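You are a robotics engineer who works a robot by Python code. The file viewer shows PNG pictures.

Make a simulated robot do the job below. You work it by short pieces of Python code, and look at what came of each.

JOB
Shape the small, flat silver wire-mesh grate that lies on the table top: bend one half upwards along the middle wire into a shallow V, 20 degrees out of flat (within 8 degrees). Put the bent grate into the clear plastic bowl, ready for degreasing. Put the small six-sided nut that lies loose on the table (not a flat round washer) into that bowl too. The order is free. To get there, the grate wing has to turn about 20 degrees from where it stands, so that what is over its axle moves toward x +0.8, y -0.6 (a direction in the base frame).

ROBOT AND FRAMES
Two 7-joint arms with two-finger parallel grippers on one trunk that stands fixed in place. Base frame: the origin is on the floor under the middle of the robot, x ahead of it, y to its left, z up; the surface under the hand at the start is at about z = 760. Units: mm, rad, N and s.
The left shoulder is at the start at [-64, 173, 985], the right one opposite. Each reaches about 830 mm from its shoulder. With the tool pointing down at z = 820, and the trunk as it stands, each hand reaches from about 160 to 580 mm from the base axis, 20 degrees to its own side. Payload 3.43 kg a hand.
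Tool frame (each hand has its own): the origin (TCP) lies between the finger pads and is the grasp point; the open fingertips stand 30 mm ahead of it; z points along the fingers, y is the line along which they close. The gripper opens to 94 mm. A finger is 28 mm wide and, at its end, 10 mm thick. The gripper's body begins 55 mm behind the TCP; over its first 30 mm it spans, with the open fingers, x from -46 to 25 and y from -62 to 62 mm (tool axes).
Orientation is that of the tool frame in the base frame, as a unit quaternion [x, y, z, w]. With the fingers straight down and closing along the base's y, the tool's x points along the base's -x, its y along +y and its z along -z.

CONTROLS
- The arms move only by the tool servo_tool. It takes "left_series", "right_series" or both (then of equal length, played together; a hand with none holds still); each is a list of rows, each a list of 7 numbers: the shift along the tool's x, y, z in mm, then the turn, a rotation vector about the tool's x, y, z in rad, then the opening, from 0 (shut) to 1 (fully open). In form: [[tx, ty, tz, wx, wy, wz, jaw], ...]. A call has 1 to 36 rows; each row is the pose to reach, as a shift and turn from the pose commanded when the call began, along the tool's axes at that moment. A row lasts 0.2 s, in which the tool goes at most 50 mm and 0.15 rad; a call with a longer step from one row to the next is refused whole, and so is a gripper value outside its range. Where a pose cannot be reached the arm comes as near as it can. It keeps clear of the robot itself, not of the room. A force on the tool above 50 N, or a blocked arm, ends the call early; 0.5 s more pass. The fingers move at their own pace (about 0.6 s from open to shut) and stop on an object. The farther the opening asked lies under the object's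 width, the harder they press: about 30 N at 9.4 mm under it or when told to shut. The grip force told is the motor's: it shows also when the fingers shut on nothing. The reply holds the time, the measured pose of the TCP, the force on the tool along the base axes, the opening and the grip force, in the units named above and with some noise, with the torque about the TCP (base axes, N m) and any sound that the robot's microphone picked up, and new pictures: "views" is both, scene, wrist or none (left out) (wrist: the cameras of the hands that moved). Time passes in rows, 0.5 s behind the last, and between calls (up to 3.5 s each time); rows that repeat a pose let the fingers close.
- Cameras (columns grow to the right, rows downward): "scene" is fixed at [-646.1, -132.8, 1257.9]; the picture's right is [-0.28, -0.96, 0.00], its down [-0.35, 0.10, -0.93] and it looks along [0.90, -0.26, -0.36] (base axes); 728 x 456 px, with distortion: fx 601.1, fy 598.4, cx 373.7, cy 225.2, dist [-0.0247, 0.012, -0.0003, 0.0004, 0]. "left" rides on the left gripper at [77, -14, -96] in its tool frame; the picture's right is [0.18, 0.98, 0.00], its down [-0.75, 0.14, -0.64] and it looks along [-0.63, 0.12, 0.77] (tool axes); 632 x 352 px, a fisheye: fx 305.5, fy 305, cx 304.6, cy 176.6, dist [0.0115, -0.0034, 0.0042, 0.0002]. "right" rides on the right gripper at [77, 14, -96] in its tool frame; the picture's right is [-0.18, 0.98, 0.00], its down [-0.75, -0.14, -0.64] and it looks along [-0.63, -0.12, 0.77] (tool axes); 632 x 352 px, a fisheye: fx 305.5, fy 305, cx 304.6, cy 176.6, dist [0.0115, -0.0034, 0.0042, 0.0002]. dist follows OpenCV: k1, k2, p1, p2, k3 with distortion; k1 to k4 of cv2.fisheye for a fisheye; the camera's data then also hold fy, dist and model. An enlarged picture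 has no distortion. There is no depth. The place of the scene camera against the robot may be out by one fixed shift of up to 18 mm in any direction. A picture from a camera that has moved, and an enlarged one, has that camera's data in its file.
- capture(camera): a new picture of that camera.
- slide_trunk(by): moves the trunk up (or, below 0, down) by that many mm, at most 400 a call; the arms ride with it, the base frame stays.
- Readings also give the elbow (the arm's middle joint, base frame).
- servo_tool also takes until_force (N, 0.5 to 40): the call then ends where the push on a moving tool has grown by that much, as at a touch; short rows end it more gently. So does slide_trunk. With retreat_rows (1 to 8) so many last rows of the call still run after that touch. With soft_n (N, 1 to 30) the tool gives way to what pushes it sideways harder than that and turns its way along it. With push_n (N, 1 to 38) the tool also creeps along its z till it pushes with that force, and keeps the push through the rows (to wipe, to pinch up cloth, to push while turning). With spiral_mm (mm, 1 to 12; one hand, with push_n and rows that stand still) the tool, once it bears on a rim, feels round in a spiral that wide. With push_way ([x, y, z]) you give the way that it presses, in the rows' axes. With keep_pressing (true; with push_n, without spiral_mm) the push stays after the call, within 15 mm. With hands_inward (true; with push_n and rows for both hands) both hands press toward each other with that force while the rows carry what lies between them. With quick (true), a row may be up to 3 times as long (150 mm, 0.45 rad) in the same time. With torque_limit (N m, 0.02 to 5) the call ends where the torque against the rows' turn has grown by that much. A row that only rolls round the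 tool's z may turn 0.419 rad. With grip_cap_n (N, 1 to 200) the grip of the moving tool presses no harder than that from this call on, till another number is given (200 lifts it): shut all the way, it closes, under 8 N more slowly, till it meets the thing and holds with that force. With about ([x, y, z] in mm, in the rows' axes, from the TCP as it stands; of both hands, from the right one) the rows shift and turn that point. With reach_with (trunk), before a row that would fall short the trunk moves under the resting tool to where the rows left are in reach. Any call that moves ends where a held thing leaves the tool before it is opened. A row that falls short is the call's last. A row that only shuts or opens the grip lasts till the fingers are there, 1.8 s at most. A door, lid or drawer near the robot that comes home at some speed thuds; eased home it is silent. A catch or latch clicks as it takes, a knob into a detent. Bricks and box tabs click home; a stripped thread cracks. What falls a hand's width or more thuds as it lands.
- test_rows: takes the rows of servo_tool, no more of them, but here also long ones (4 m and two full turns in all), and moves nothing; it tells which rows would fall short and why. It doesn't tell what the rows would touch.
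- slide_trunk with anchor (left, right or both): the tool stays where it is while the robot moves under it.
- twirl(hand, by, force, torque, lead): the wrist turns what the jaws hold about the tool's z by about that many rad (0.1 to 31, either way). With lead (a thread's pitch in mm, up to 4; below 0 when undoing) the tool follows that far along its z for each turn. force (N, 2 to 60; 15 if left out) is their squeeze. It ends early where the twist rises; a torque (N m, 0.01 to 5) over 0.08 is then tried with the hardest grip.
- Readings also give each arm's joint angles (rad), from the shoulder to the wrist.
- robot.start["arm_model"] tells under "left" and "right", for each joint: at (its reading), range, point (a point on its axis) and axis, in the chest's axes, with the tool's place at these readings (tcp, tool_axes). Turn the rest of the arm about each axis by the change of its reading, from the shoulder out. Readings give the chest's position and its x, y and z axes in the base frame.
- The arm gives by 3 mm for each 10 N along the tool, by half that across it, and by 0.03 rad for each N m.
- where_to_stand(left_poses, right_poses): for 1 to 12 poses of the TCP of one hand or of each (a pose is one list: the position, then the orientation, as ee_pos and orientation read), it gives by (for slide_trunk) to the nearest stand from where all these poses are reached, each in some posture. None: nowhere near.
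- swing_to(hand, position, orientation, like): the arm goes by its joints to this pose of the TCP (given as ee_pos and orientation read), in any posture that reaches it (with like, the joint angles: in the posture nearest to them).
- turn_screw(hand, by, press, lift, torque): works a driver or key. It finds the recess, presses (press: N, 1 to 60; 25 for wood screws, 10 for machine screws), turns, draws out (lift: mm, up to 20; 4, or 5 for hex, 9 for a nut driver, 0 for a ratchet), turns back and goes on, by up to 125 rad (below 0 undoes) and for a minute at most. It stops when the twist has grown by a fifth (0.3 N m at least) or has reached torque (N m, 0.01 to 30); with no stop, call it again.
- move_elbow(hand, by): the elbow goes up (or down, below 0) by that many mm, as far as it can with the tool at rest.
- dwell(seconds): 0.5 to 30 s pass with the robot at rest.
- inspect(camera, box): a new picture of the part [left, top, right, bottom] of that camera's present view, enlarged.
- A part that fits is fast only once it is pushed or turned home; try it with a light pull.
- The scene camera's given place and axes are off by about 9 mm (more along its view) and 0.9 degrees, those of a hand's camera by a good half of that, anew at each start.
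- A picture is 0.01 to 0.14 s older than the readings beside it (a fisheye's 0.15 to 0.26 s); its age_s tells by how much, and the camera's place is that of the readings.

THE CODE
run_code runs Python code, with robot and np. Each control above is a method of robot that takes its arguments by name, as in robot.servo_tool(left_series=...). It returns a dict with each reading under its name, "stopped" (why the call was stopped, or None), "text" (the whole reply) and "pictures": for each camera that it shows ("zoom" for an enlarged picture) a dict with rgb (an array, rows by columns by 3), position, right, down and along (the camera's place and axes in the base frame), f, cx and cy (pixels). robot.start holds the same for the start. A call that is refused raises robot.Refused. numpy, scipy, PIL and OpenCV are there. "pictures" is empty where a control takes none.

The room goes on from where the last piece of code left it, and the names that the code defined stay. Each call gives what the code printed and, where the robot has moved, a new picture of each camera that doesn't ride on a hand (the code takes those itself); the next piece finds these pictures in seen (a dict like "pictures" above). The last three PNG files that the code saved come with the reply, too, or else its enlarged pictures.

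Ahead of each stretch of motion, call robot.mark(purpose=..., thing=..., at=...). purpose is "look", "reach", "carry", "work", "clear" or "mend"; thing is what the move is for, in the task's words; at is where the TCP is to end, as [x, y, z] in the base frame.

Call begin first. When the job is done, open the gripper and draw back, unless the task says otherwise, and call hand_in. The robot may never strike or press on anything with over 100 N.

Request:
begin()

```text
The code runs in /workdir/runs/start0.
t: 0.0
left_ee_pos: [296.7, -5.7, 1097.2]
left_orientation: [0.001, 1.0, 0.0, 0.0]
left_force: [-1.5, -0.6, 0.1]
left_moment: [0.03, -0.03, -0.01]
left_grip_width: 93.9
left_gripper_force: 0.0
left_joint angles: [-0.735, 0.291, 0.038, 1.44, -0.37, 1.546, 0.778]
left_elbow: [75.8, 195.8, 1274.2]
right_ee_pos: [53.2, -527.3, 1025.1]
right_orientation: [0.0, 1.0, 0.0, -0.001]
right_force: [0.3, 0.3, 0.3]
right_moment: [-0.02, 0.0, 0.0]
right_grip_width: 94.0
right_gripper_force: 0.1
right_joint angles: [0.841, -0.258, -0.316, 1.782, -0.075, 1.223, -1.178]
right_elbow: [-61.5, -254.7, 1297.1]
trunk travel left (down, up): [-263.0, 73.0]
chest position: [-94.3, 0.2, 989.2]
chest axes: [[0.9878, -0.0004, -0.156], [0.0004, 1.0, 0.0], [0.156, -0.0001, 0.9878]]
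at 0 s; pictures: scene
```

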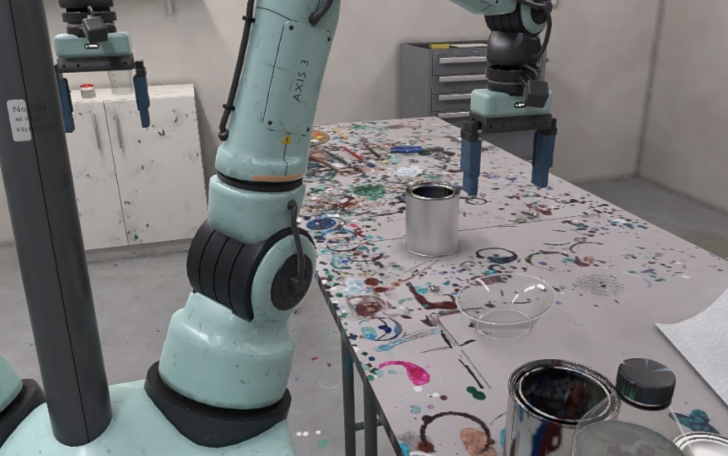

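```python
from PIL import Image
import json
print(robot.start.keys())
print(robot.start['arm_model'])
P={}
for c in ['scene','left','right']:
    r=robot.capture(camera=c)
    p=r['pictures'][c]; P[c]=p
    print(c,{k:v for k,v in p.items() if k!='rgb'})
    im=Image.fromarray(p['rgb']); im=im.resize((im.width*2,im.height*2),Image.LANCZOS); im.save(c+'.png')
```

```text
dict_keys(['stopped', 'text', 't', 'left_ee_pos', 'left_orientation', 'left_force', 'left_moment', 'left_grip_width', 'left_gripper_force', 'left_joint angles', 'left_elbow', 'right_ee_pos', 'right_orientation', 'right_force', 'right_moment', 'right_grip_width', 'right_gripper_force', 'right_joint angles', 'right_elbow', 'trunk travel left (down, up)', 'chest position', 'chest axes', 'pictures', 'arm_model'])
{'left': {'at': [-0.73461, 0.29147, 0.03892, 1.43972, -0.37036, 1.54636, 0.77894], 'range': [[-2.25147, 2.25147], [-1.46608, 2.05949], [-2.56563, 2.56563], [0.03491, 2.56563], [-2.86234, 2.86234], [-2.00713, 2.00713], [-3.00197, 3.00197]], 'point': [[30.0, 119.2, -148.5], [30.0, 173.4, 0.0], [50.6, 187.7, 93.4], [123.0, 195.1, 310.0], [194.6, 136.8, 352.4], [337.5, -5.4, 369.9], [348.4, -5.4, 300.8]], 'axis': [[0.0, 0.3429, 0.9394], [0.6703, 0.6971, -0.2545], [-0.2133, -0.1475, -0.9658], [0.6975, 0.6692, -0.2562], [-0.7062, 0.7027, -0.0867], [0.6943, 0.7113, 0.1097], [-0.1559, -0.0001, 0.9878]], 'slides': [False, False, False, False, False, False, False], 'tcp': [369.5, -5.4, 167.4], 'tool_axes': [[-0.9878, 0.0005, -0.1559], [0.0005, 1.0, 0.0002], [0.1559, 0.0001, -0.9878]]}, 'right': {'at': [0.84055, -0.25744, -0.31556, 1.78128, -0.07505, 1.2233, -1.17775], 'range': [[-2.25147, 2.25147], [-1.46608, 2.05949], [-2.56563, 2.56563], [0.03491, 2.56563], [-2.86234, 2.86234], [-2.00713, 2.00713], [-3.00197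, 3.00197]], 'point': [[30.0, -119.2, -148.5], [30.0, -173.4, 0.0], [13.6, -188.3, 94.2], [-11.2, -255.6, 311.1], [24.7, -350.4, 317.6], [107.5, -526.2, 260.9], [118.4, -526.2, 191.8]], 'axis': [[0.0, 0.3429, -0.9394], [0.7451, 0.6266, 0.2287], [-0.1699, -0.1534, 0.9735], [0.9084, 0.3585, 0.215], [0.4091, -0.8685, -0.2801], [0.9123, 0.3832, 0.1443], [0.1562, 0.0, -0.9877]], 'slides': [False, False, False, False, False, False, False], 'tcp': [139.5, -526.2, 58.4], 'tool_axes': [[-0.9877, -0.0002, -0.1562], [-0.0002, 1.0, 0.0], [0.1562, 0.0, -0.9877]]}}
scene {'position': array([-646.1, -132.8, 1257.9]), 'right': array([-0.277 , -0.9609,  0.    ]), 'down': array([-0.3489,  0.1006, -0.9317]), 'along': array([ 0.8953, -0.2581, -0.3631]), 'f': 601.1, 'cx': 373.7, 'cy': 225.2, 'fy': 598.4, 'dist': array([-0.0247,  0.012 , -0.0003,  0.0004,  0.    ]), 'model': 'radial', 'age_s': 0.077}
left {'position': array([ 221.3,  -20. , 1192.5]), 'right': array([-0.1834,  0.9831, -0.0011]), 'down': array([0.7533, 0.1413, 0.6423]), 'along': array([ 0.6315,  0.1169, -0.7665]), 'f': 305.5, 'cx': 304.6, 'cy': 176.6, 'fy': 305.0, 'dist': array([ 0.0115, -0.0034,  0.0042,  0.0002]), 'model': 'fisheye', 'age_s': 0.165}
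right {'position': array([ -22.5, -511.7, 1121. ]), 'right': array([1.850e-01, 9.828e-01, 6.000e-04]), 'down': array([ 0.7535, -0.1422,  0.6419]), 'along': array([ 0.6309, -0.1183, -0.7667]), 'f': 305.5, 'cx': 304.6, 'cy': 176.6, 'fy': 305.0, 'dist': array([ 0.0115, -0.0034,  0.0042,  0.0002]), 'model': 'fisheye', 'age_s': 0.208}
at 0 s; pictures: scene.png, left.png, right.png
```

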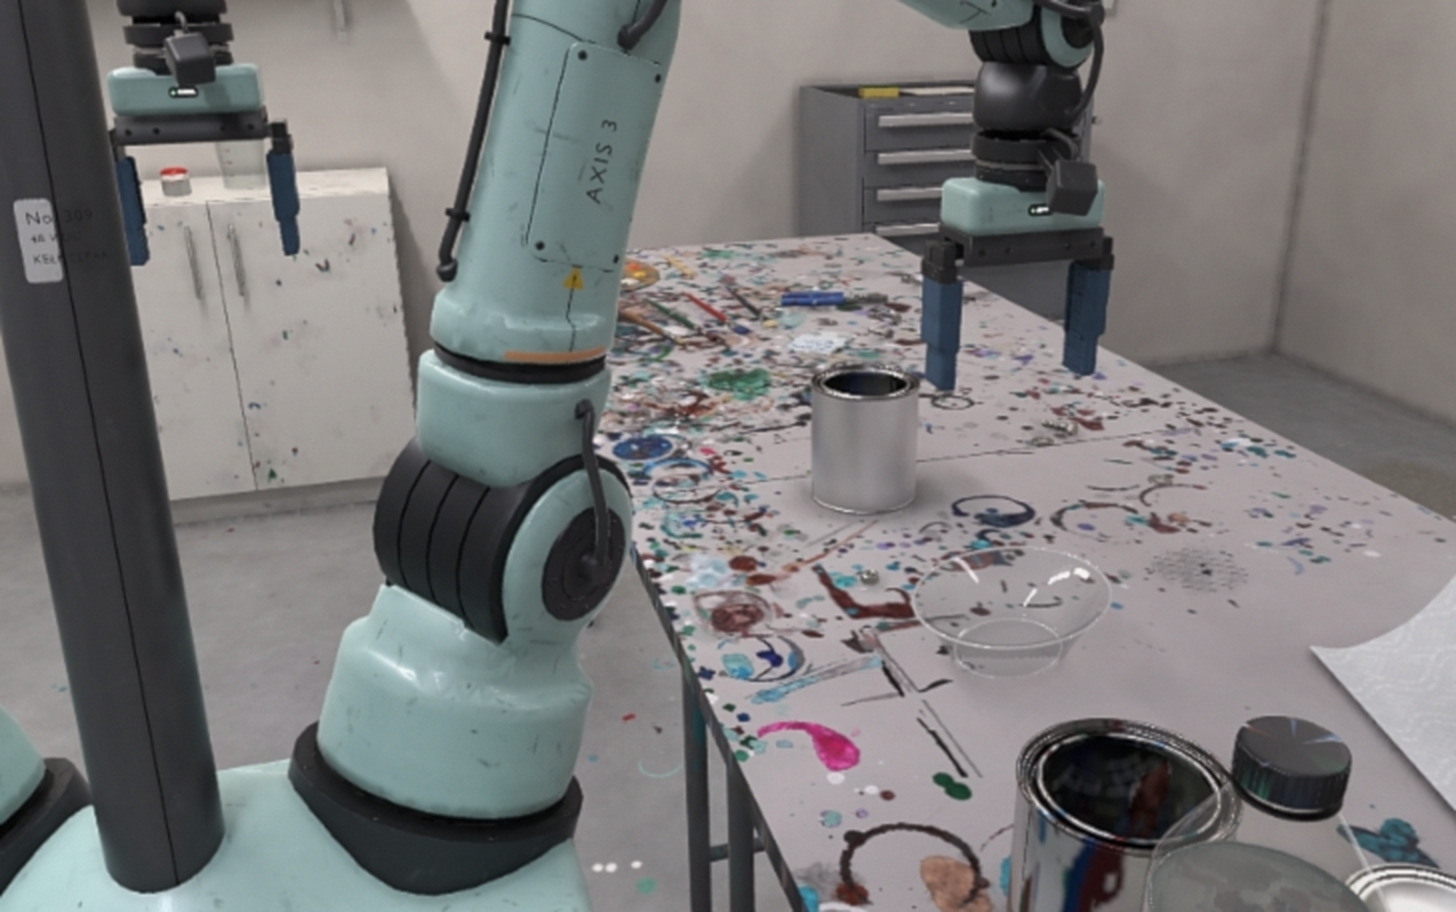

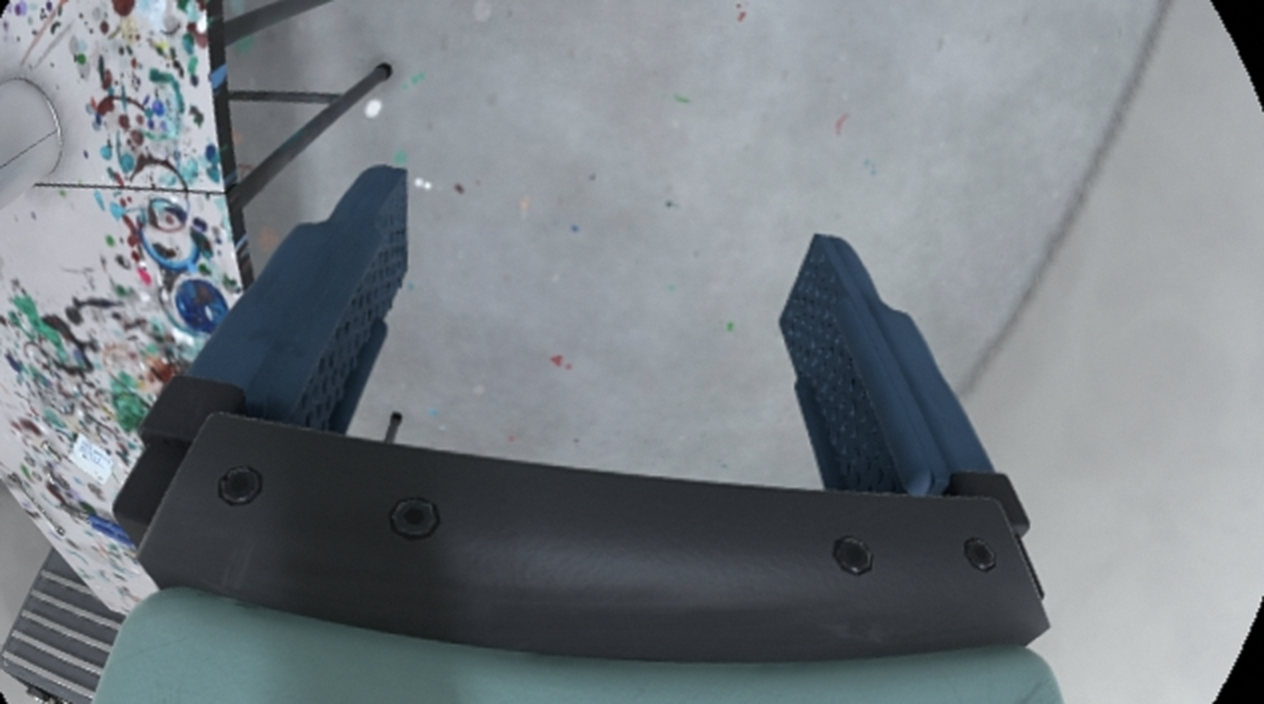

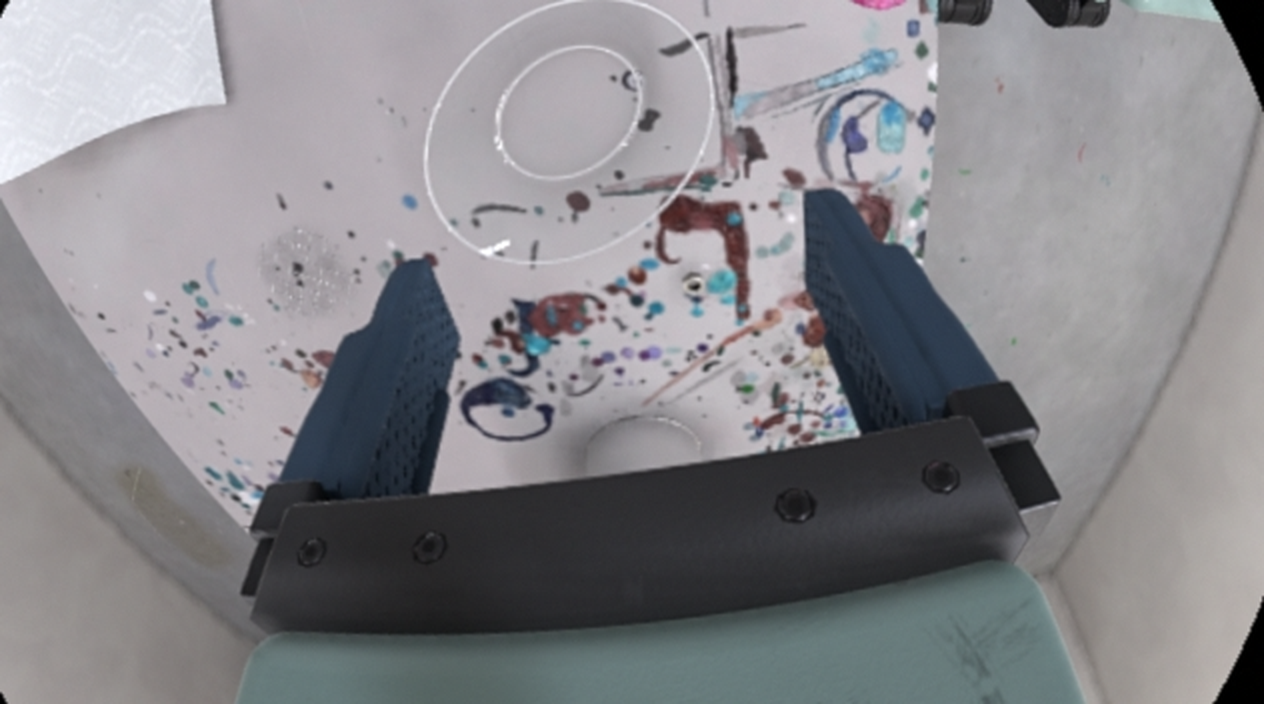

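```python
import cv2
from scipy.spatial.transform import Rotation as Rot
def ray(p,u,v):
    f=p['f']; fy=p.get('fy',f)
    K=np.array([[f,0,p['cx']],[0,fy,p['cy']],[0,0,1.]])
    pt=np.array([[[u,v]]],float)
    m=p.get('model')
    if m=='fisheye': x,y=cv2.fisheye.undistortPoints(pt,K,np.array(p['dist'],float))[0,0]
    elif m=='radial': x,y=cv2.undistortPoints(pt,K,np.array(p['dist'],float))[0,0]
    else: x,y=(u-p['cx'])/f,(v-p['cy'])/fy
    d=x*np.array(p['right'])+y*np.array(p['down'])+np.array(p['along'])
    return np.array(p['position'],float),d/np.linalg.norm(d)
def hit(p,u,v,z=760):
    o,d=ray(p,u,v); return o+d*(z-o[2])/d[2]
def proj(p,X):
    X=np.atleast_2d(np.array(X,float))-np.array(p['position'])
    c=np.stack([X@np.array(p['right']),X@np.array(p['down']),X@np.array(p['along'])],1)
    f=p['f']; fy=p.get('fy',f)
    K=np.array([[f,0,p['cx']],[0,fy,p['cy']],[0,0,1.]])
    m=p.get('model')
    if m=='fisheye': return cv2.fisheye.projectPoints(c[None],np.zeros(3),np.zeros(3),K,np.array(p['dist'],float))[0][0]
    D=np.array(p['dist'],float) if m=='radial' else np.zeros(5)
    return cv2.projectPoints(c,np.zeros(3),np.zeros(3),K,D)[0][:,0]
def tri(rs):
    A=np.zeros((3,3));b=np.zeros(3)
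    for o,d in rs:
        M=np.eye(3)-np.outer(d,d);A+=M;b+=M@o
    X=np.linalg.solve(A,b)
    return X,[np.linalg.norm(np.cross(X-o,d)) for o,d in rs]
def zoom(cam,box,name):
    r=robot.inspect(camera=cam,box=box); p=r['pictures']['zoom']; Image.fromarray(p['rgb']).save(name+'.png'); print(name,p['rgb'].shape,{k:v for k,v in p.items() if k!='rgb'}); return p
z1=zoom('scene',[555,255,655,315],'z1')
z2=zoom('right',[110,105,200,165],'z2')
z3=zoom('right',[310,115,390,165],'z3')
print(hit(P['scene'],600,284),hit(P['right'],152,136),tri([ray(P['scene'],603,285),ray(P['right'],149,134)]))
print(hit(P['scene'],434,289),hit(P['right'],347,142),tri([ray(P['scene'],434.5,288),ray(P['right'],347,142)]))
```

```text
z1 (453, 728, 3) {'position': array([-646.1, -132.8, 1257.9]), 'right': array([-0.277 , -0.9609,  0.    ]), 'down': array([-0.3489,  0.1006, -0.9317]), 'along': array([ 0.8953, -0.2581, -0.3631]), 'f': 4332.6, 'cx': -1309.1, 'cy': -208.4, 'age_s': 0.077}
z2 (632, 632, 3) {'position': array([ -22.5, -511.7, 1121. ]), 'right': array([1.850e-01, 9.828e-01, 6.000e-04]), 'down': array([ 0.7535, -0.1422,  0.6419]), 'along': array([ 0.6309, -0.1183, -0.7667]), 'f': 1596.6, 'cx': 1200.4, 'cy': 568.7, 'age_s': 0.208}
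z3 (632, 632, 3) {'position': array([ -22.5, -511.7, 1121. ]), 'right': array([1.850e-01, 9.828e-01, 6.000e-04]), 'down': array([ 0.7535, -0.1422,  0.6419]), 'along': array([ 0.6309, -0.1183, -0.7667]), 'f': 2315.2, 'cx': -41.5, 'cy': 602.9, 'age_s': 0.208}
[ 181.50545065 -801.47841236  760.        ] [ 153.53917905 -778.28291493  760.        ] (array([ 137.24320478, -768.21439681,  783.20119692]), [np.float64(3.49123547001483), np.float64(3.4912354700149506)])
[ 247.74593429 -502.92376043  760.        ] [ 222.60899671 -496.30498405  760.        ] (array([ 213.86233579, -493.83095738,  777.80879979]), [np.float64(4.204428241490356), np.float64(4.2044282414903895)])
at 0 s; pictures: z1.png, z2.png, z3.png
```

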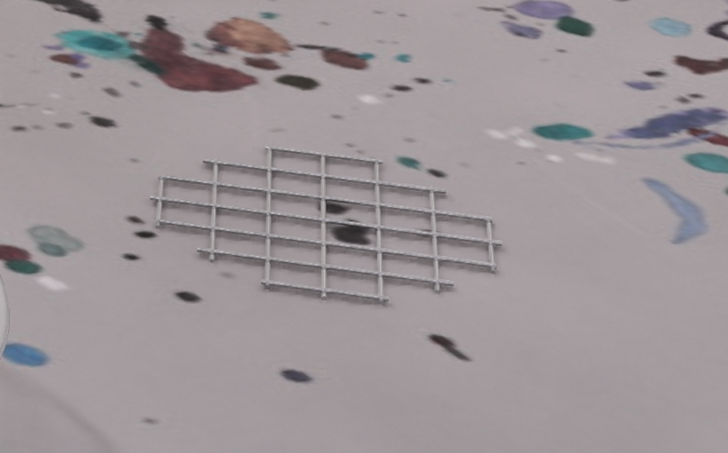

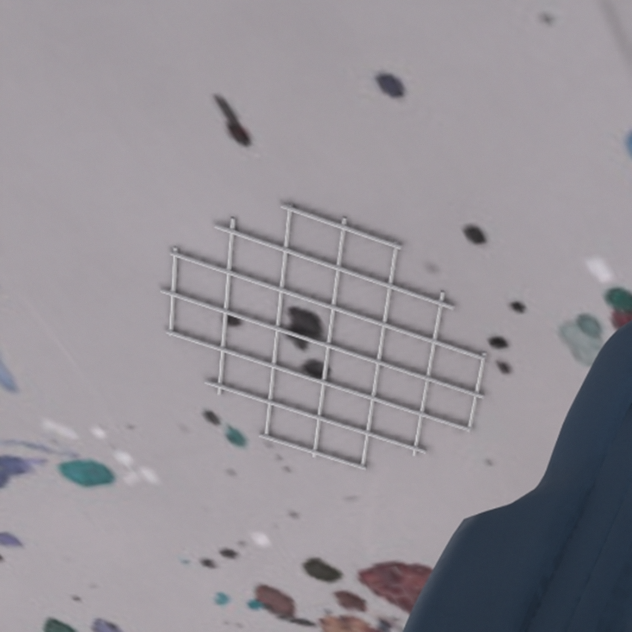

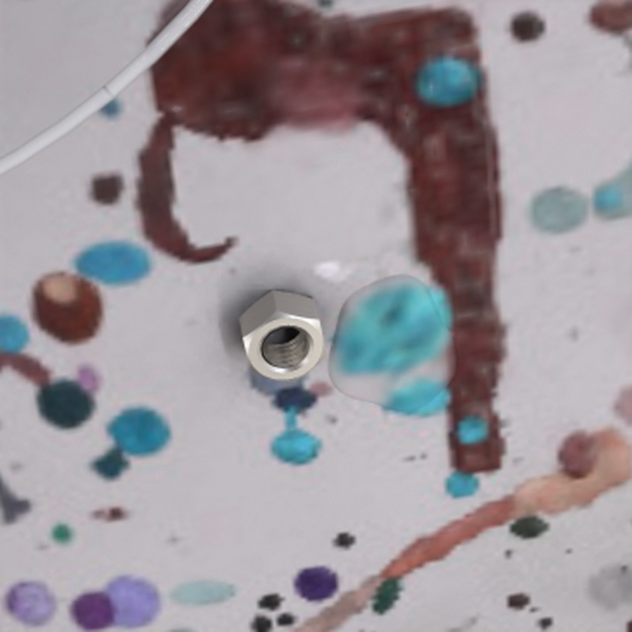

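```python
np.set_printoptions(precision=2,suppress=True)
for n,(u,v) in dict(c=(329,343),a1=(162,291),a2=(484,397),b1=(345,217),b2=(314,457),k1=(175,249),k2=(171,333),k3=(486,355),k4=(471,429),m1=(283,205),m2=(402,246),m3=(261,436),m4=(366,467)).items():
    print(n,hit(z2,u,v,762))
for n,(u,v) in dict(c=(324,220),a1=(501,243),a2=(151,198),b1=(324,296),b2=(323,153)).items():
    print('scene',n,hit(z1,u,v,762))
print('nut',hit(z3,286,347,768),hit(z3,248,340,768),hit(z3,324,352,768))
pr=P['right']
for u,v in [(468,10),(466,90),(462,128)]: print('edge',hit(pr,u,v))
for u,v in [(0,100),(60,190),(120,262)]: print('faredge',hit(pr,u,v))
for u,v in [(248,62),(322,50),(285,23),(278,89)]: print('bowl base',hit(pr,u,v))
for u,v in [(293,228),(350,222),(322,208)]: print('can base',hit(pr,u,v))
for u,v in [(113,51),(106,0),(0,92)]: print('towel',hit(pr,u,v))
z4=zoom('scene',[390,160,640,350],'z4')
z5=zoom('right',[190,0,380,140],'z5')
z6=zoom('scene',[480,300,728,456],'z6')
```

```text
c [ 154.71 -777.3   762.  ]
a1 [ 132.55 -811.06  762.  ]
a2 [ 177.98 -745.3   762.  ]
b1 [ 122.06 -754.16  762.  ]
b2 [ 187.73 -800.86  762.  ]
k1 [ 122.29 -800.71  762.  ]
k2 [ 144.28 -816.18  762.  ]
k3 [ 165.77 -738.59  762.  ]
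k4 [ 187.04 -753.69  762.  ]
m1 [ 116.24 -767.45  762.  ]
m2 [ 132.07 -744.31  762.  ]
m3 [ 178.54 -811.33  762.  ]
m4 [ 193.56 -788.48  762.  ]
scene c [ 177.88 -797.68  762.  ]
scene a1 [ 154.83 -832.27  762.  ]
scene a2 [ 200.65 -762.99  762.  ]
scene b1 [ 142.88 -772.78  762.  ]
scene b2 [ 210.95 -820.92  762.  ]
nut [ 219.33 -496.34  768.  ] [ 216.53 -502.98  768.  ] [ 221.7  -489.64  768.  ]
edge [  50.33 -322.09  760.  ]
edge [ 162.64 -320.07  760.  ]
edge [ 225.25 -320.2   760.  ]
faredge [   -6.29 -1076.75   760.  ]
faredge [  216.55 -1069.04   760.  ]
faredge [  462.23 -1070.33   760.  ]
bowl base [  81.38 -601.63  760.  ]
bowl base [  84.28 -510.44  760.  ]
bowl base [  43.1  -546.82  760.  ]
bowl base [ 125.19 -573.73  760.  ]
can base [ 390.4  -610.63  760.  ]
can base [ 393.97 -507.17  760.  ]
can base [ 348.36 -551.28  760.  ]
towel [  12.54 -777.69  760.  ]
towel [ -55.73 -758.5   760.  ]
towel [  -19.04 -1063.32   760.  ]
z4 (453, 728, 3) {'position': array([-646.1, -132.8, 1257.9]), 'right': array([-0.28, -0.96,  0.  ]), 'down': array([-0.35,  0.1 , -0.93]), 'along': array([ 0.9 , -0.26, -0.36]), 'f': 1421.2, 'cx': 28.3, 'cy': 155.3, 'age_s': 0.077}
z5 (632, 632, 3) {'position': array([ -22.5, -511.7, 1121. ]), 'right': array([0.18, 0.98, 0.  ]), 'down': array([ 0.75, -0.14,  0.64]), 'along': array([ 0.63, -0.12, -0.77]), 'f': 866.8, 'cx': 385.9, 'cy': 666.1, 'age_s': 0.208}
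z6 (453, 728, 3) {'position': array([-646.1, -132.8, 1257.9]), 'right': array([-0.28, -0.96,  0.  ]), 'down': array([-0.35,  0.1 , -0.93]), 'along': array([ 0.9 , -0.26, -0.36]), 'f': 1715.0, 'cx': -297.9, 'cy': -214.7, 'age_s': 0.077}
at 0 s; pictures: z4.png, z5.png, z6.png
```

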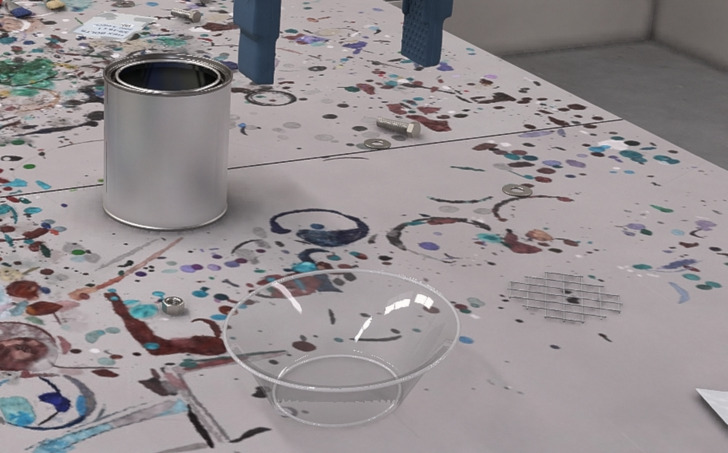

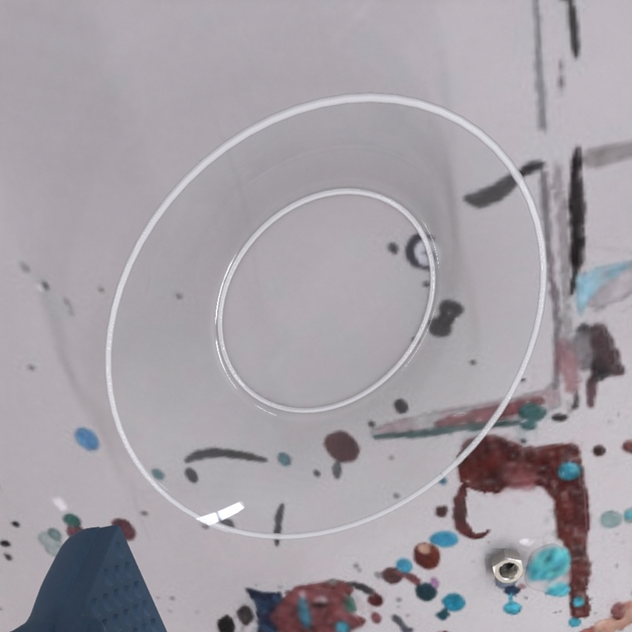

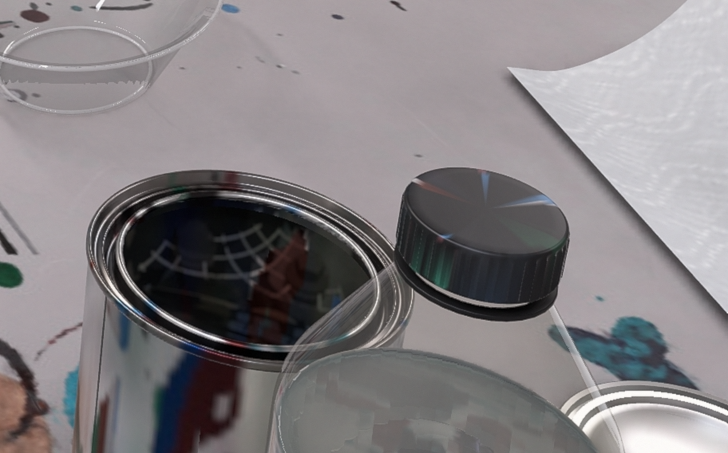

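```python
def Rz(a): return Rot.from_euler('z',a,degrees=True).as_matrix()
def Rax(ax,a): ax=np.array(ax,float); return Rot.from_rotvec(ax/np.linalg.norm(ax)*np.radians(a)).as_matrix()
RD=np.diag([-1.,1,-1])
def quat(R): return [float(x) for x in Rot.from_matrix(R).as_quat()]
def pose(p,R): return [float(x) for x in p]+quat(R)
Rg=Rz(-34.6)@RD
for lean in [0,5,10,15]:
    R=Rax(Rg[:,1],-lean)@Rg
    p=np.array([155,-777,760.5])-30*R[:,2]
    r=robot.where_to_stand(right_poses=[pose(p,R),pose(p+[0,0,60],R)])
    print(lean,R[:,2],r['text'])
z4=zoom('scene',[445,105,575,205],'z4')
z5=zoom('right',[140,115,250,255],'z5')
z6=zoom('right',[125,110,180,162],'z6')
```

```text
0 [ 0.  0. -1.] by: None
5 [ 0.07 -0.05 -1.  ] by: None
10 [ 0.14 -0.1  -0.98] by: None
15 [ 0.21 -0.15 -0.97] by: None
z4 (453, 728, 3) {'position': array([-646.1, -132.8, 1257.9]), 'right': array([-0.28, -0.96,  0.  ]), 'down': array([-0.35,  0.1 , -0.93]), 'along': array([ 0.9 , -0.26, -0.36]), 'f': 2705.0, 'cx': -250.9, 'cy': 544.6, 'age_s': 0.077}
z5 (632, 632, 3) {'position': array([ -22.5, -511.7, 1121. ]), 'right': array([0.18, 0.98, 0.  ]), 'down': array([ 0.75, -0.14,  0.64]), 'along': array([ 0.63, -0.12, -0.77]), 'f': 1220.5, 'cx': 798.4, 'cy': 276.3, 'age_s': 0.208}
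z6 (632, 632, 3) {'position': array([ -22.5, -511.7, 1121. ]), 'right': array([0.18, 0.98, 0.  ]), 'down': array([ 0.75, -0.14,  0.64]), 'along': array([ 0.63, -0.12, -0.77]), 'f': 2357.6, 'cx': 1620.9, 'cy': 671.3, 'age_s': 0.208}
at 0 s; pictures: scene, z4.png, z5.png, z6.png
```

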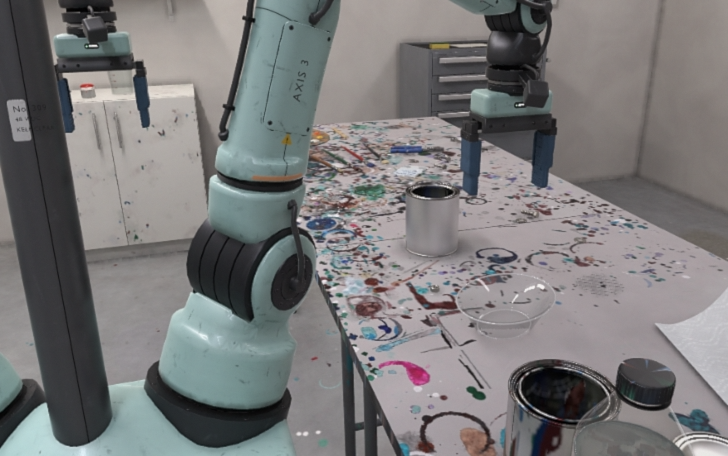

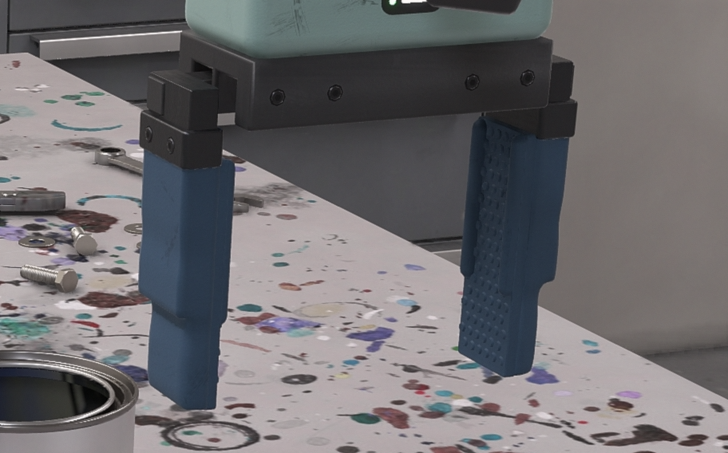

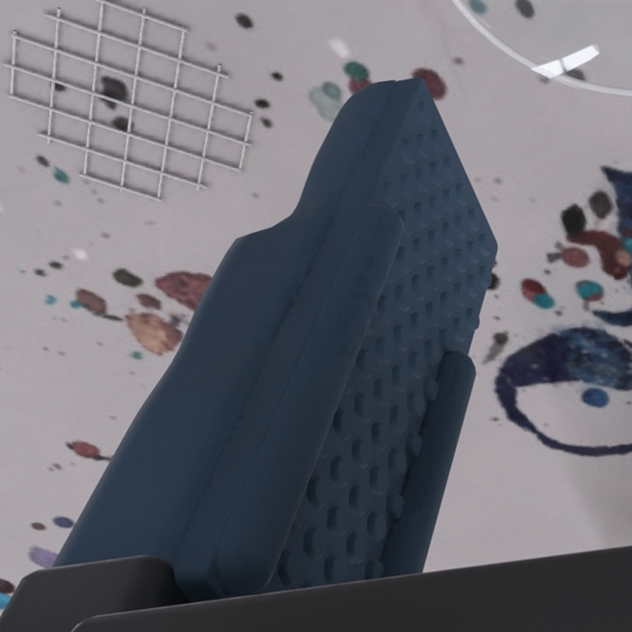

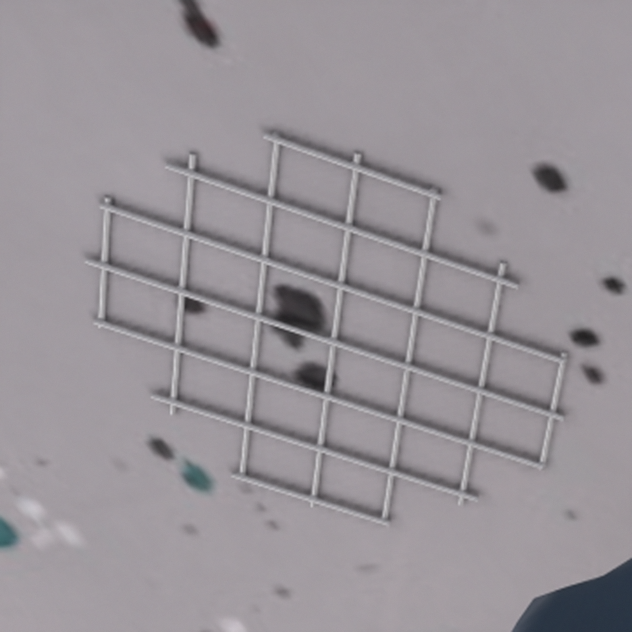

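```python
AM=robot.start['arm_model']
def fk(side,q,chest=None,allp=False):
    m=AM[side]; R=np.eye(3); t=np.zeros(3); pts=[]
    for i in range(7):
        a=np.array(m['axis'][i]); a/=np.linalg.norm(a); p=np.array(m['point'][i])
        pts.append(R@p+t)
        Ri=Rot.from_rotvec(a*(q[i]-m['at'][i])).as_matrix()
        t=R@(p-Ri@p)+t; R=R@Ri
    tcp=R@np.array(m['tcp'])+t; Rt=R@np.array(m['tool_axes']).T
    if chest is None: chest=CH
    cp,cR=chest
    if allp: return cR@tcp+cp,cR@Rt,np.array(pts)@cR.T+cp
    return cR@tcp+cp,cR@Rt
S=dict(robot.start)
CH=(np.array(S['chest position']),np.array(S['chest axes']).T)
a=fk('right',S['right_joint angles'],allp=True);print(a)
pts=a[2];print(np.linalg.norm(pts[3]-pts[1]),np.linalg.norm(pts[5]-pts[3]),np.linalg.norm(a[0]-pts[5]))
def rel(p0,R0,p,R,j):
    return [float(x) for x in R0.T@(np.array(p)-p0)]+[float(x) for x in Rot.from_matrix(R0.T@R).as_rotvec()]+[float(j)]
p0=np.array(S['right_ee_pos']);R0=Rot.from_quat(S['right_orientation']).as_matrix()
r=robot.test_rows(right_series=[rel(p0,R0,[155,-777,850],Rg,1),rel(p0,R0,[155,-777,790],Rg,1)]);print(r['text'])
for yaw in [-34.6,-124.6,55.4,145.4,-80]:
  for lean in [0,10,20,30,40]:
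    Rb=Rz(yaw)@RD
    best=None
    for s in [1,-1]:
        R=Rax(Rb[:,1],s*lean)@Rb
        if best is None or R[1,2]<best[1,2]: best=R
    R=best
    p=np.array([155,-777,760.5+12*np.sin(np.radians(lean))])-30*R[:,2]
    r=robot.where_to_stand(right_poses=[pose(p,R)])
    print(yaw,lean,R[:,2],r['text'])
```

```text
(array([  52.05, -526.01, 1025.1 ]), array([[-1.,  0.,  0.],
       [ 0.,  1., -0.],
       [-0., -0., -1.]]), array([[ -87.88, -119.  ,  837.83],
       [ -64.74, -173.21,  984.52],
       [ -66.27, -188.07, 1080.14],
       [ -57.05, -255.28, 1298.29],
       [ -20.69, -350.13, 1299.09],
       [  52.02, -526.  , 1230.13],
       [  52.01, -526.01, 1160.17]]))
324.41907246884534 299.7245368735489 205.02150047578792
right hand would fall short: row 1, 2 (row 1: the arm is stretched; short by 28.0 mm and 0.052 rad; no clear posture reaches the last pose from here; it does with the tool turned by [-0.297, -0.436, 0.0] rad about the base axes; with reach_with the robot looks for a place from which the rows are in reach)
-34.6 0 [ 0.  0. -1.] by: None
-34.6 10 [ 0.14 -0.1  -0.98] by: None
-34.6 20 [ 0.28 -0.19 -0.94] by: 0.0
-34.6 30 [ 0.41 -0.28 -0.87] by: 0.0
-34.6 40 [ 0.53 -0.37 -0.77] by: 0.0
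-124.6 0 [ 0.  0. -1.] by: None
-124.6 10 [-0.1  -0.14 -0.98] by: None
-124.6 20 [-0.19 -0.28 -0.94] by: None
-124.6 30 [-0.28 -0.41 -0.87] by: 0.0
-124.6 40 [-0.37 -0.53 -0.77] by: 0.0
55.4 0 [ 0.  0. -1.] by: None
55.4 10 [-0.1  -0.14 -0.98] by: None
55.4 20 [-0.19 -0.28 -0.94] by: None
55.4 30 [-0.28 -0.41 -0.87] by: 0.0
55.4 40 [-0.37 -0.53 -0.77] by: 0.0
145.4 0 [ 0.  0. -1.] by: None
145.4 10 [ 0.14 -0.1  -0.98] by: None
145.4 20 [ 0.28 -0.19 -0.94] by: 0.0
145.4 30 [ 0.41 -0.28 -0.87] by: 0.0
145.4 40 [ 0.53 -0.37 -0.77] by: 0.0
-80 0 [ 0.  0. -1.] by: None
-80 10 [ 0.03 -0.17 -0.98] by: None
-80 20 [ 0.06 -0.34 -0.94] by: 0.0
-80 30 [ 0.09 -0.49 -0.87] by: 0.0
-80 40 [ 0.11 -0.63 -0.77] by: 0.0
at 0 s; pictures: scene
```

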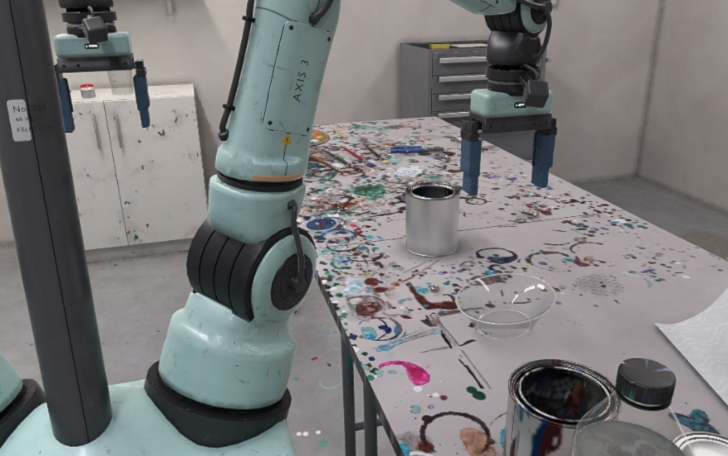

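```python
def topview(p,c,half,z,s=12,grid=10):
    n=int(2*half*s)
    gx,gy=np.meshgrid(c[0]+(np.arange(n)-n/2)/s,c[1]-(np.arange(n)-n/2)/s)
    uv=proj(p,np.stack([gx.ravel(),gy.ravel(),np.full(n*n,z)],1)).reshape(n,n,2).astype(np.float32)
    im=cv2.remap(p['rgb'],uv[...,0],uv[...,1],cv2.INTER_CUBIC)
    if grid:
        for k in range(-int(half//grid),int(half//grid)+1):
            for l in range(-int(half//grid),int(half//grid)+1):
                cv2.drawMarker(im,(int(n/2+k*grid*s),int(n/2+l*grid*s)),(255,0,0) if k==l==0 else (0,160,0),cv2.MARKER_CROSS,7,1)
    return im
zn=robot.inspect(camera='right',box=[325,122,370,162])['pictures']['zoom']
Image.fromarray(topview(zn,(219,-496),15,767,s=24,grid=5)).save('a.png')
Image.fromarray(topview(z6,(155,-777),50,762,s=9)).save('b.png')
zb=robot.inspect(camera='right',box=[190,0,380,140])['pictures']['zoom']
def circ(P2):
    P2=np.array(P2)[:,:2];A=np.c_[2*P2,np.ones(len(P2))];s=np.linalg.lstsq(A,(P2**2).sum(1),rcond=None)[0]
    r=np.sqrt(s[2]+s[0]**2+s[1]**2);return s[:2],r,np.std(np.linalg.norm(P2-s[:2],axis=1))
rim=[(370,97),(543,270),(280,537),(108,360),(200,170),(480,140),(470,445),(150,478)]
base=[(345,191),(433,275),(300,410),(220,322)]
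print('base',circ([hit(zb,u,v,762) for u,v in base]))
for z in [800,810,815,820,830]: print(z,circ([hit(zb,u,v,z) for u,v in rim]))
for lean in [10,12,13,14,16]:
    R=Rax(Rg[:,1],-lean)@Rg
    p=np.array([155,-777,760])+3*Rg[:,0]-30*R[:,2]-12*R[:,0]
    r=robot.test_rows(right_series=[rel(p0,R0,p+[0,0,30],R,1),rel(p0,R0,p,R,1)]);print(lean,p,np.linalg.norm(p-205*R[:,2]-pts[1]),r['text'])
```

```text
base (array([  85.46, -555.64]), np.float64(43.97463784028555), np.float64(0.08231221060964553))
800 (array([  88.05, -557.4 ]), np.float64(80.53061378521933), np.float64(6.925298055063658))
810 (array([  84.6 , -555.98]), np.float64(78.0218719227507), np.float64(6.709556682631762))
815 (array([  82.88, -555.27]), np.float64(76.76750099151663), np.float64(6.6016859964158146))
820 (array([  81.16, -554.56]), np.float64(75.51313006028477), np.float64(6.4938153101998335))
830 (array([  77.71, -553.13]), np.float64(73.00438819781779), np.float64(6.27807393776793))
10 [ 157.97 -779.05  791.63] 616.7981673363057 every row is in reach
12 [ 157.06 -778.42  791.84] 610.3189128936273 every row is in reach
13 [ 156.6  -778.1   791.93] 607.1066707989606 every row is in reach
14 [ 156.14 -777.79  792.01] 603.9143931108571 every row is in reach
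16 [ 155.22 -777.15  792.15] 597.5949381547257 every row is in reach
at 0 s; pictures: scene, a.png, b.png
```

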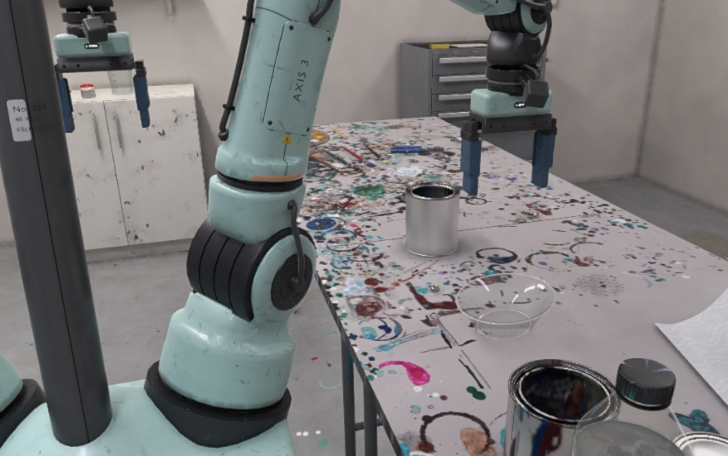

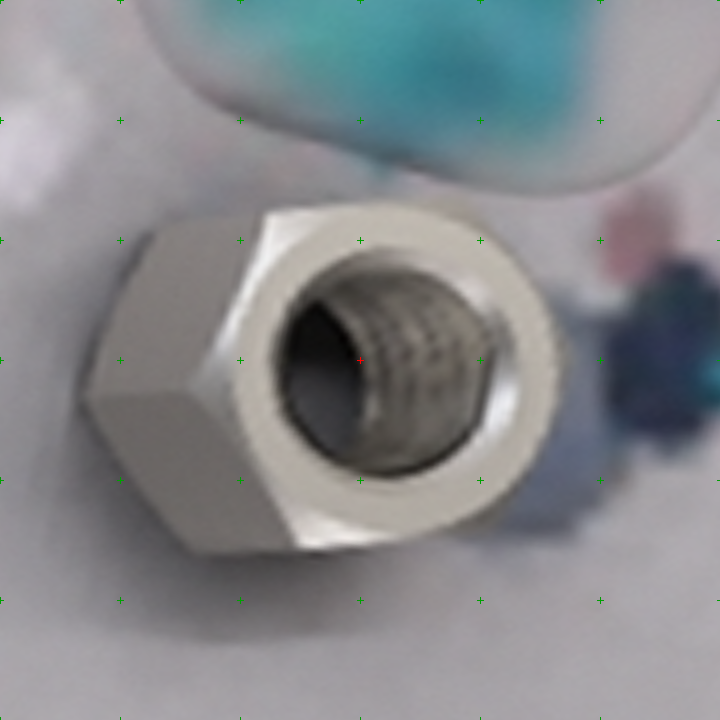

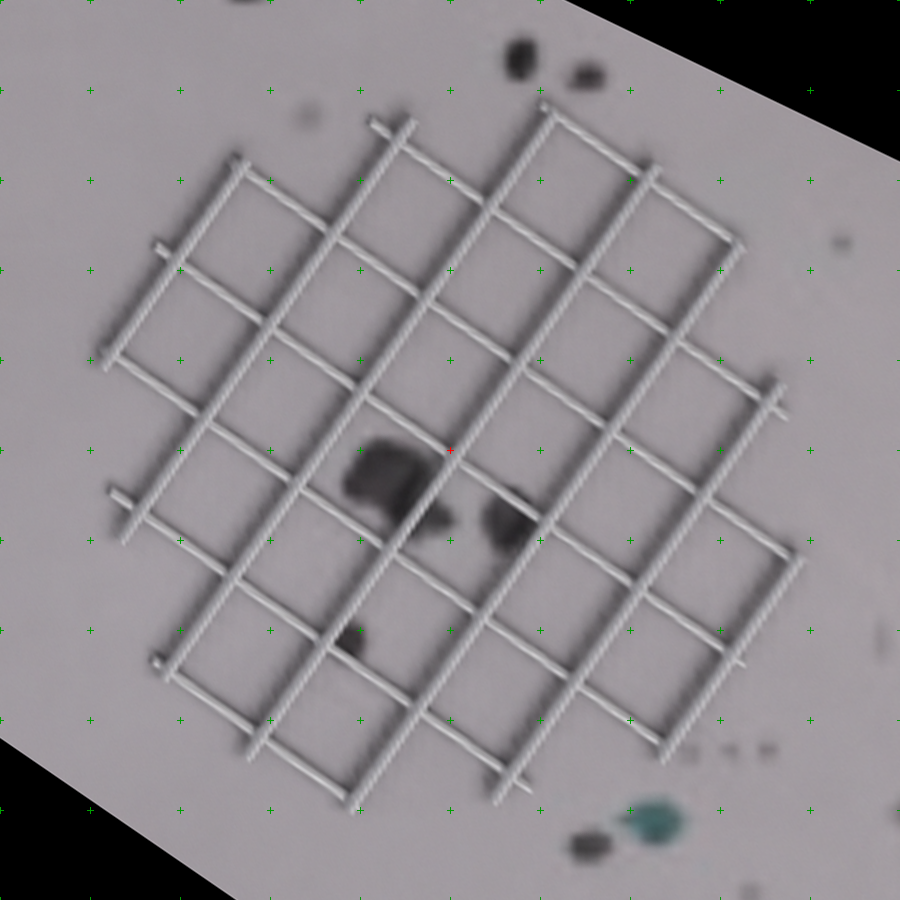

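```python
from scipy.spatial.transform import Slerp
from math import comb
def upd(r):
    for k,v in r.items():
        if k!='pictures': S[k]=v
    return r
def cur(side): return np.array(S[side+'_ee_pos'],float),Rot.from_quat(S[side+'_orientation']).as_matrix()
JAW={'left':1.0,'right':1.0}
def ease(t): return t*t*(3-2*t)
def path(side,ctrl,R1,j1=None,n=None,v=32,w=0.10,start=None,rspan=(0,1),jspan=(0,1)):
    p0,R0=start if start is not None else cur(side)
    C=[p0]+[np.array(c,float) for c in ctrl]; m=len(C)-1
    B=lambda t: sum(comb(m,i)*t**i*(1-t)**(m-i)*C[i] for i in range(m+1))
    ts=np.linspace(0,1,200); Q=np.array([B(t) for t in ts]); L=np.r_[0,np.cumsum(np.linalg.norm(np.diff(Q,axis=0),axis=1))]+np.linspace(0,1e-6,200)
    rv=Rot.from_matrix(R0.T@R1).as_rotvec()
    if n is None: n=int(max(3,np.ceil(L[-1]/v),np.ceil(np.linalg.norm(rv)/w/(rspan[1]-rspan[0]))))
    j0=JAW[side]; j1=j0 if j1 is None else j1
    rows=[]
    for k in range(1,n+1):
        s=ease(k/n); p=B(np.interp(s*L[-1],L,ts))
        sr=np.clip((s-rspan[0])/(rspan[1]-rspan[0]),0,1); sj=np.clip((s-jspan[0])/(jspan[1]-jspan[0]),0,1)
        rows.append([float(x) for x in R0.T@(p-p0)]+[float(x) for x in rv*sr]+[float(j0+(j1-j0)*sj)])
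    return rows
def show(sides=('right',)):
    for s in sides: print(s,S[s+'_ee_pos'],S[s+'_orientation'],'F',S[s+'_force'],'M',S[s+'_moment'],'w',S[s+'_grip_width'],S[s+'_gripper_force'],'q',S[s+'_joint angles'],'el',S[s+'_elbow'])
def go(left=None,right=None,**kw):
    a={}
    if left is not None: a['left_series']=left
    if right is not None: a['right_series']=right
    r=upd(robot.servo_tool(**a,**kw))
    if left is not None: JAW['left']=left[-1][6]
    if right is not None: JAW['right']=right[-1][6]
    print(r['text']); return r
# still pictures for calibration, before moving
V0=[robot.inspect(camera='right',box=b)['pictures']['zoom'] for b in ([230,90,400,230],[20,80,200,220],[280,0,470,110])]
VIEWS=[(cur('right'),V0)]
Rn=Rz(4)@RD
tgt=[220,-496.5,835]
rows=path('right',[[220,-496.5,960],tgt],Rn,0.40)
print(len(rows),robot.test_rows(right_series=rows)['text'])
robot.mark(purpose='reach',thing='small six-sided nut',at=tgt)
r=go(right=rows)
pc=robot.capture(camera='right')['pictures']['right'];Image.fromarray(pc['rgb']).resize((1264,704),Image.LANCZOS).save('a.png')
zn=zoom('right',[250,50,380,180],'b')
```

```text
9 every row is in reach
t: 2.5
left_ee_pos: [296.7, -5.8, 1097.2]
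left_orientation: [0.001, 1.0, 0.0, 0.0]
left_force: [-0.3, -0.7, 0.1]
left_moment: [0.01, -0.02, 0.01]
left_grip_width: 93.9
left_gripper_force: 0.1
left_joint angles: [-0.735, 0.291, 0.038, 1.44, -0.37, 1.546, 0.778]
left_elbow: [75.8, 195.8, 1274.2]
right_ee_pos: [219.5, -496.0, 835.2]
right_orientation: [-0.033, 0.999, 0.001, 0.002]
right_force: [0.1, 0.6, -0.2]
right_moment: [0.0, 0.01, -0.01]
right_grip_width: 37.0
right_gripper_force: 0.1
right_joint angles: [0.693, 0.208, -0.103, 1.838, -0.154, 0.742, -0.789]
right_elbow: [52.6, -341.9, 1237.1]
right joints allow a turn about the tool's z of: [4.712, -2.269]
trunk travel left (down, up): [-263.0, 73.0]
chest position: [-94.3, 0.2, 989.2]
chest axes: [[0.9878, 0.0, -0.156], [0.0, 1.0, 0.0], [0.156, 0.0, 0.9878]]
b (632, 632, 3) {'position': array([ 142.2, -486.5,  931.9]), 'right': array([0.12, 0.99, 0.  ]), 'down': array([ 0.76, -0.09,  0.64]), 'along': array([ 0.64, -0.08, -0.77]), 'f': 1372.0, 'cx': 264.0, 'cy': 616.5, 'age_s': 0.214}
at 3 s; pictures: scene, a.png, b.png
```

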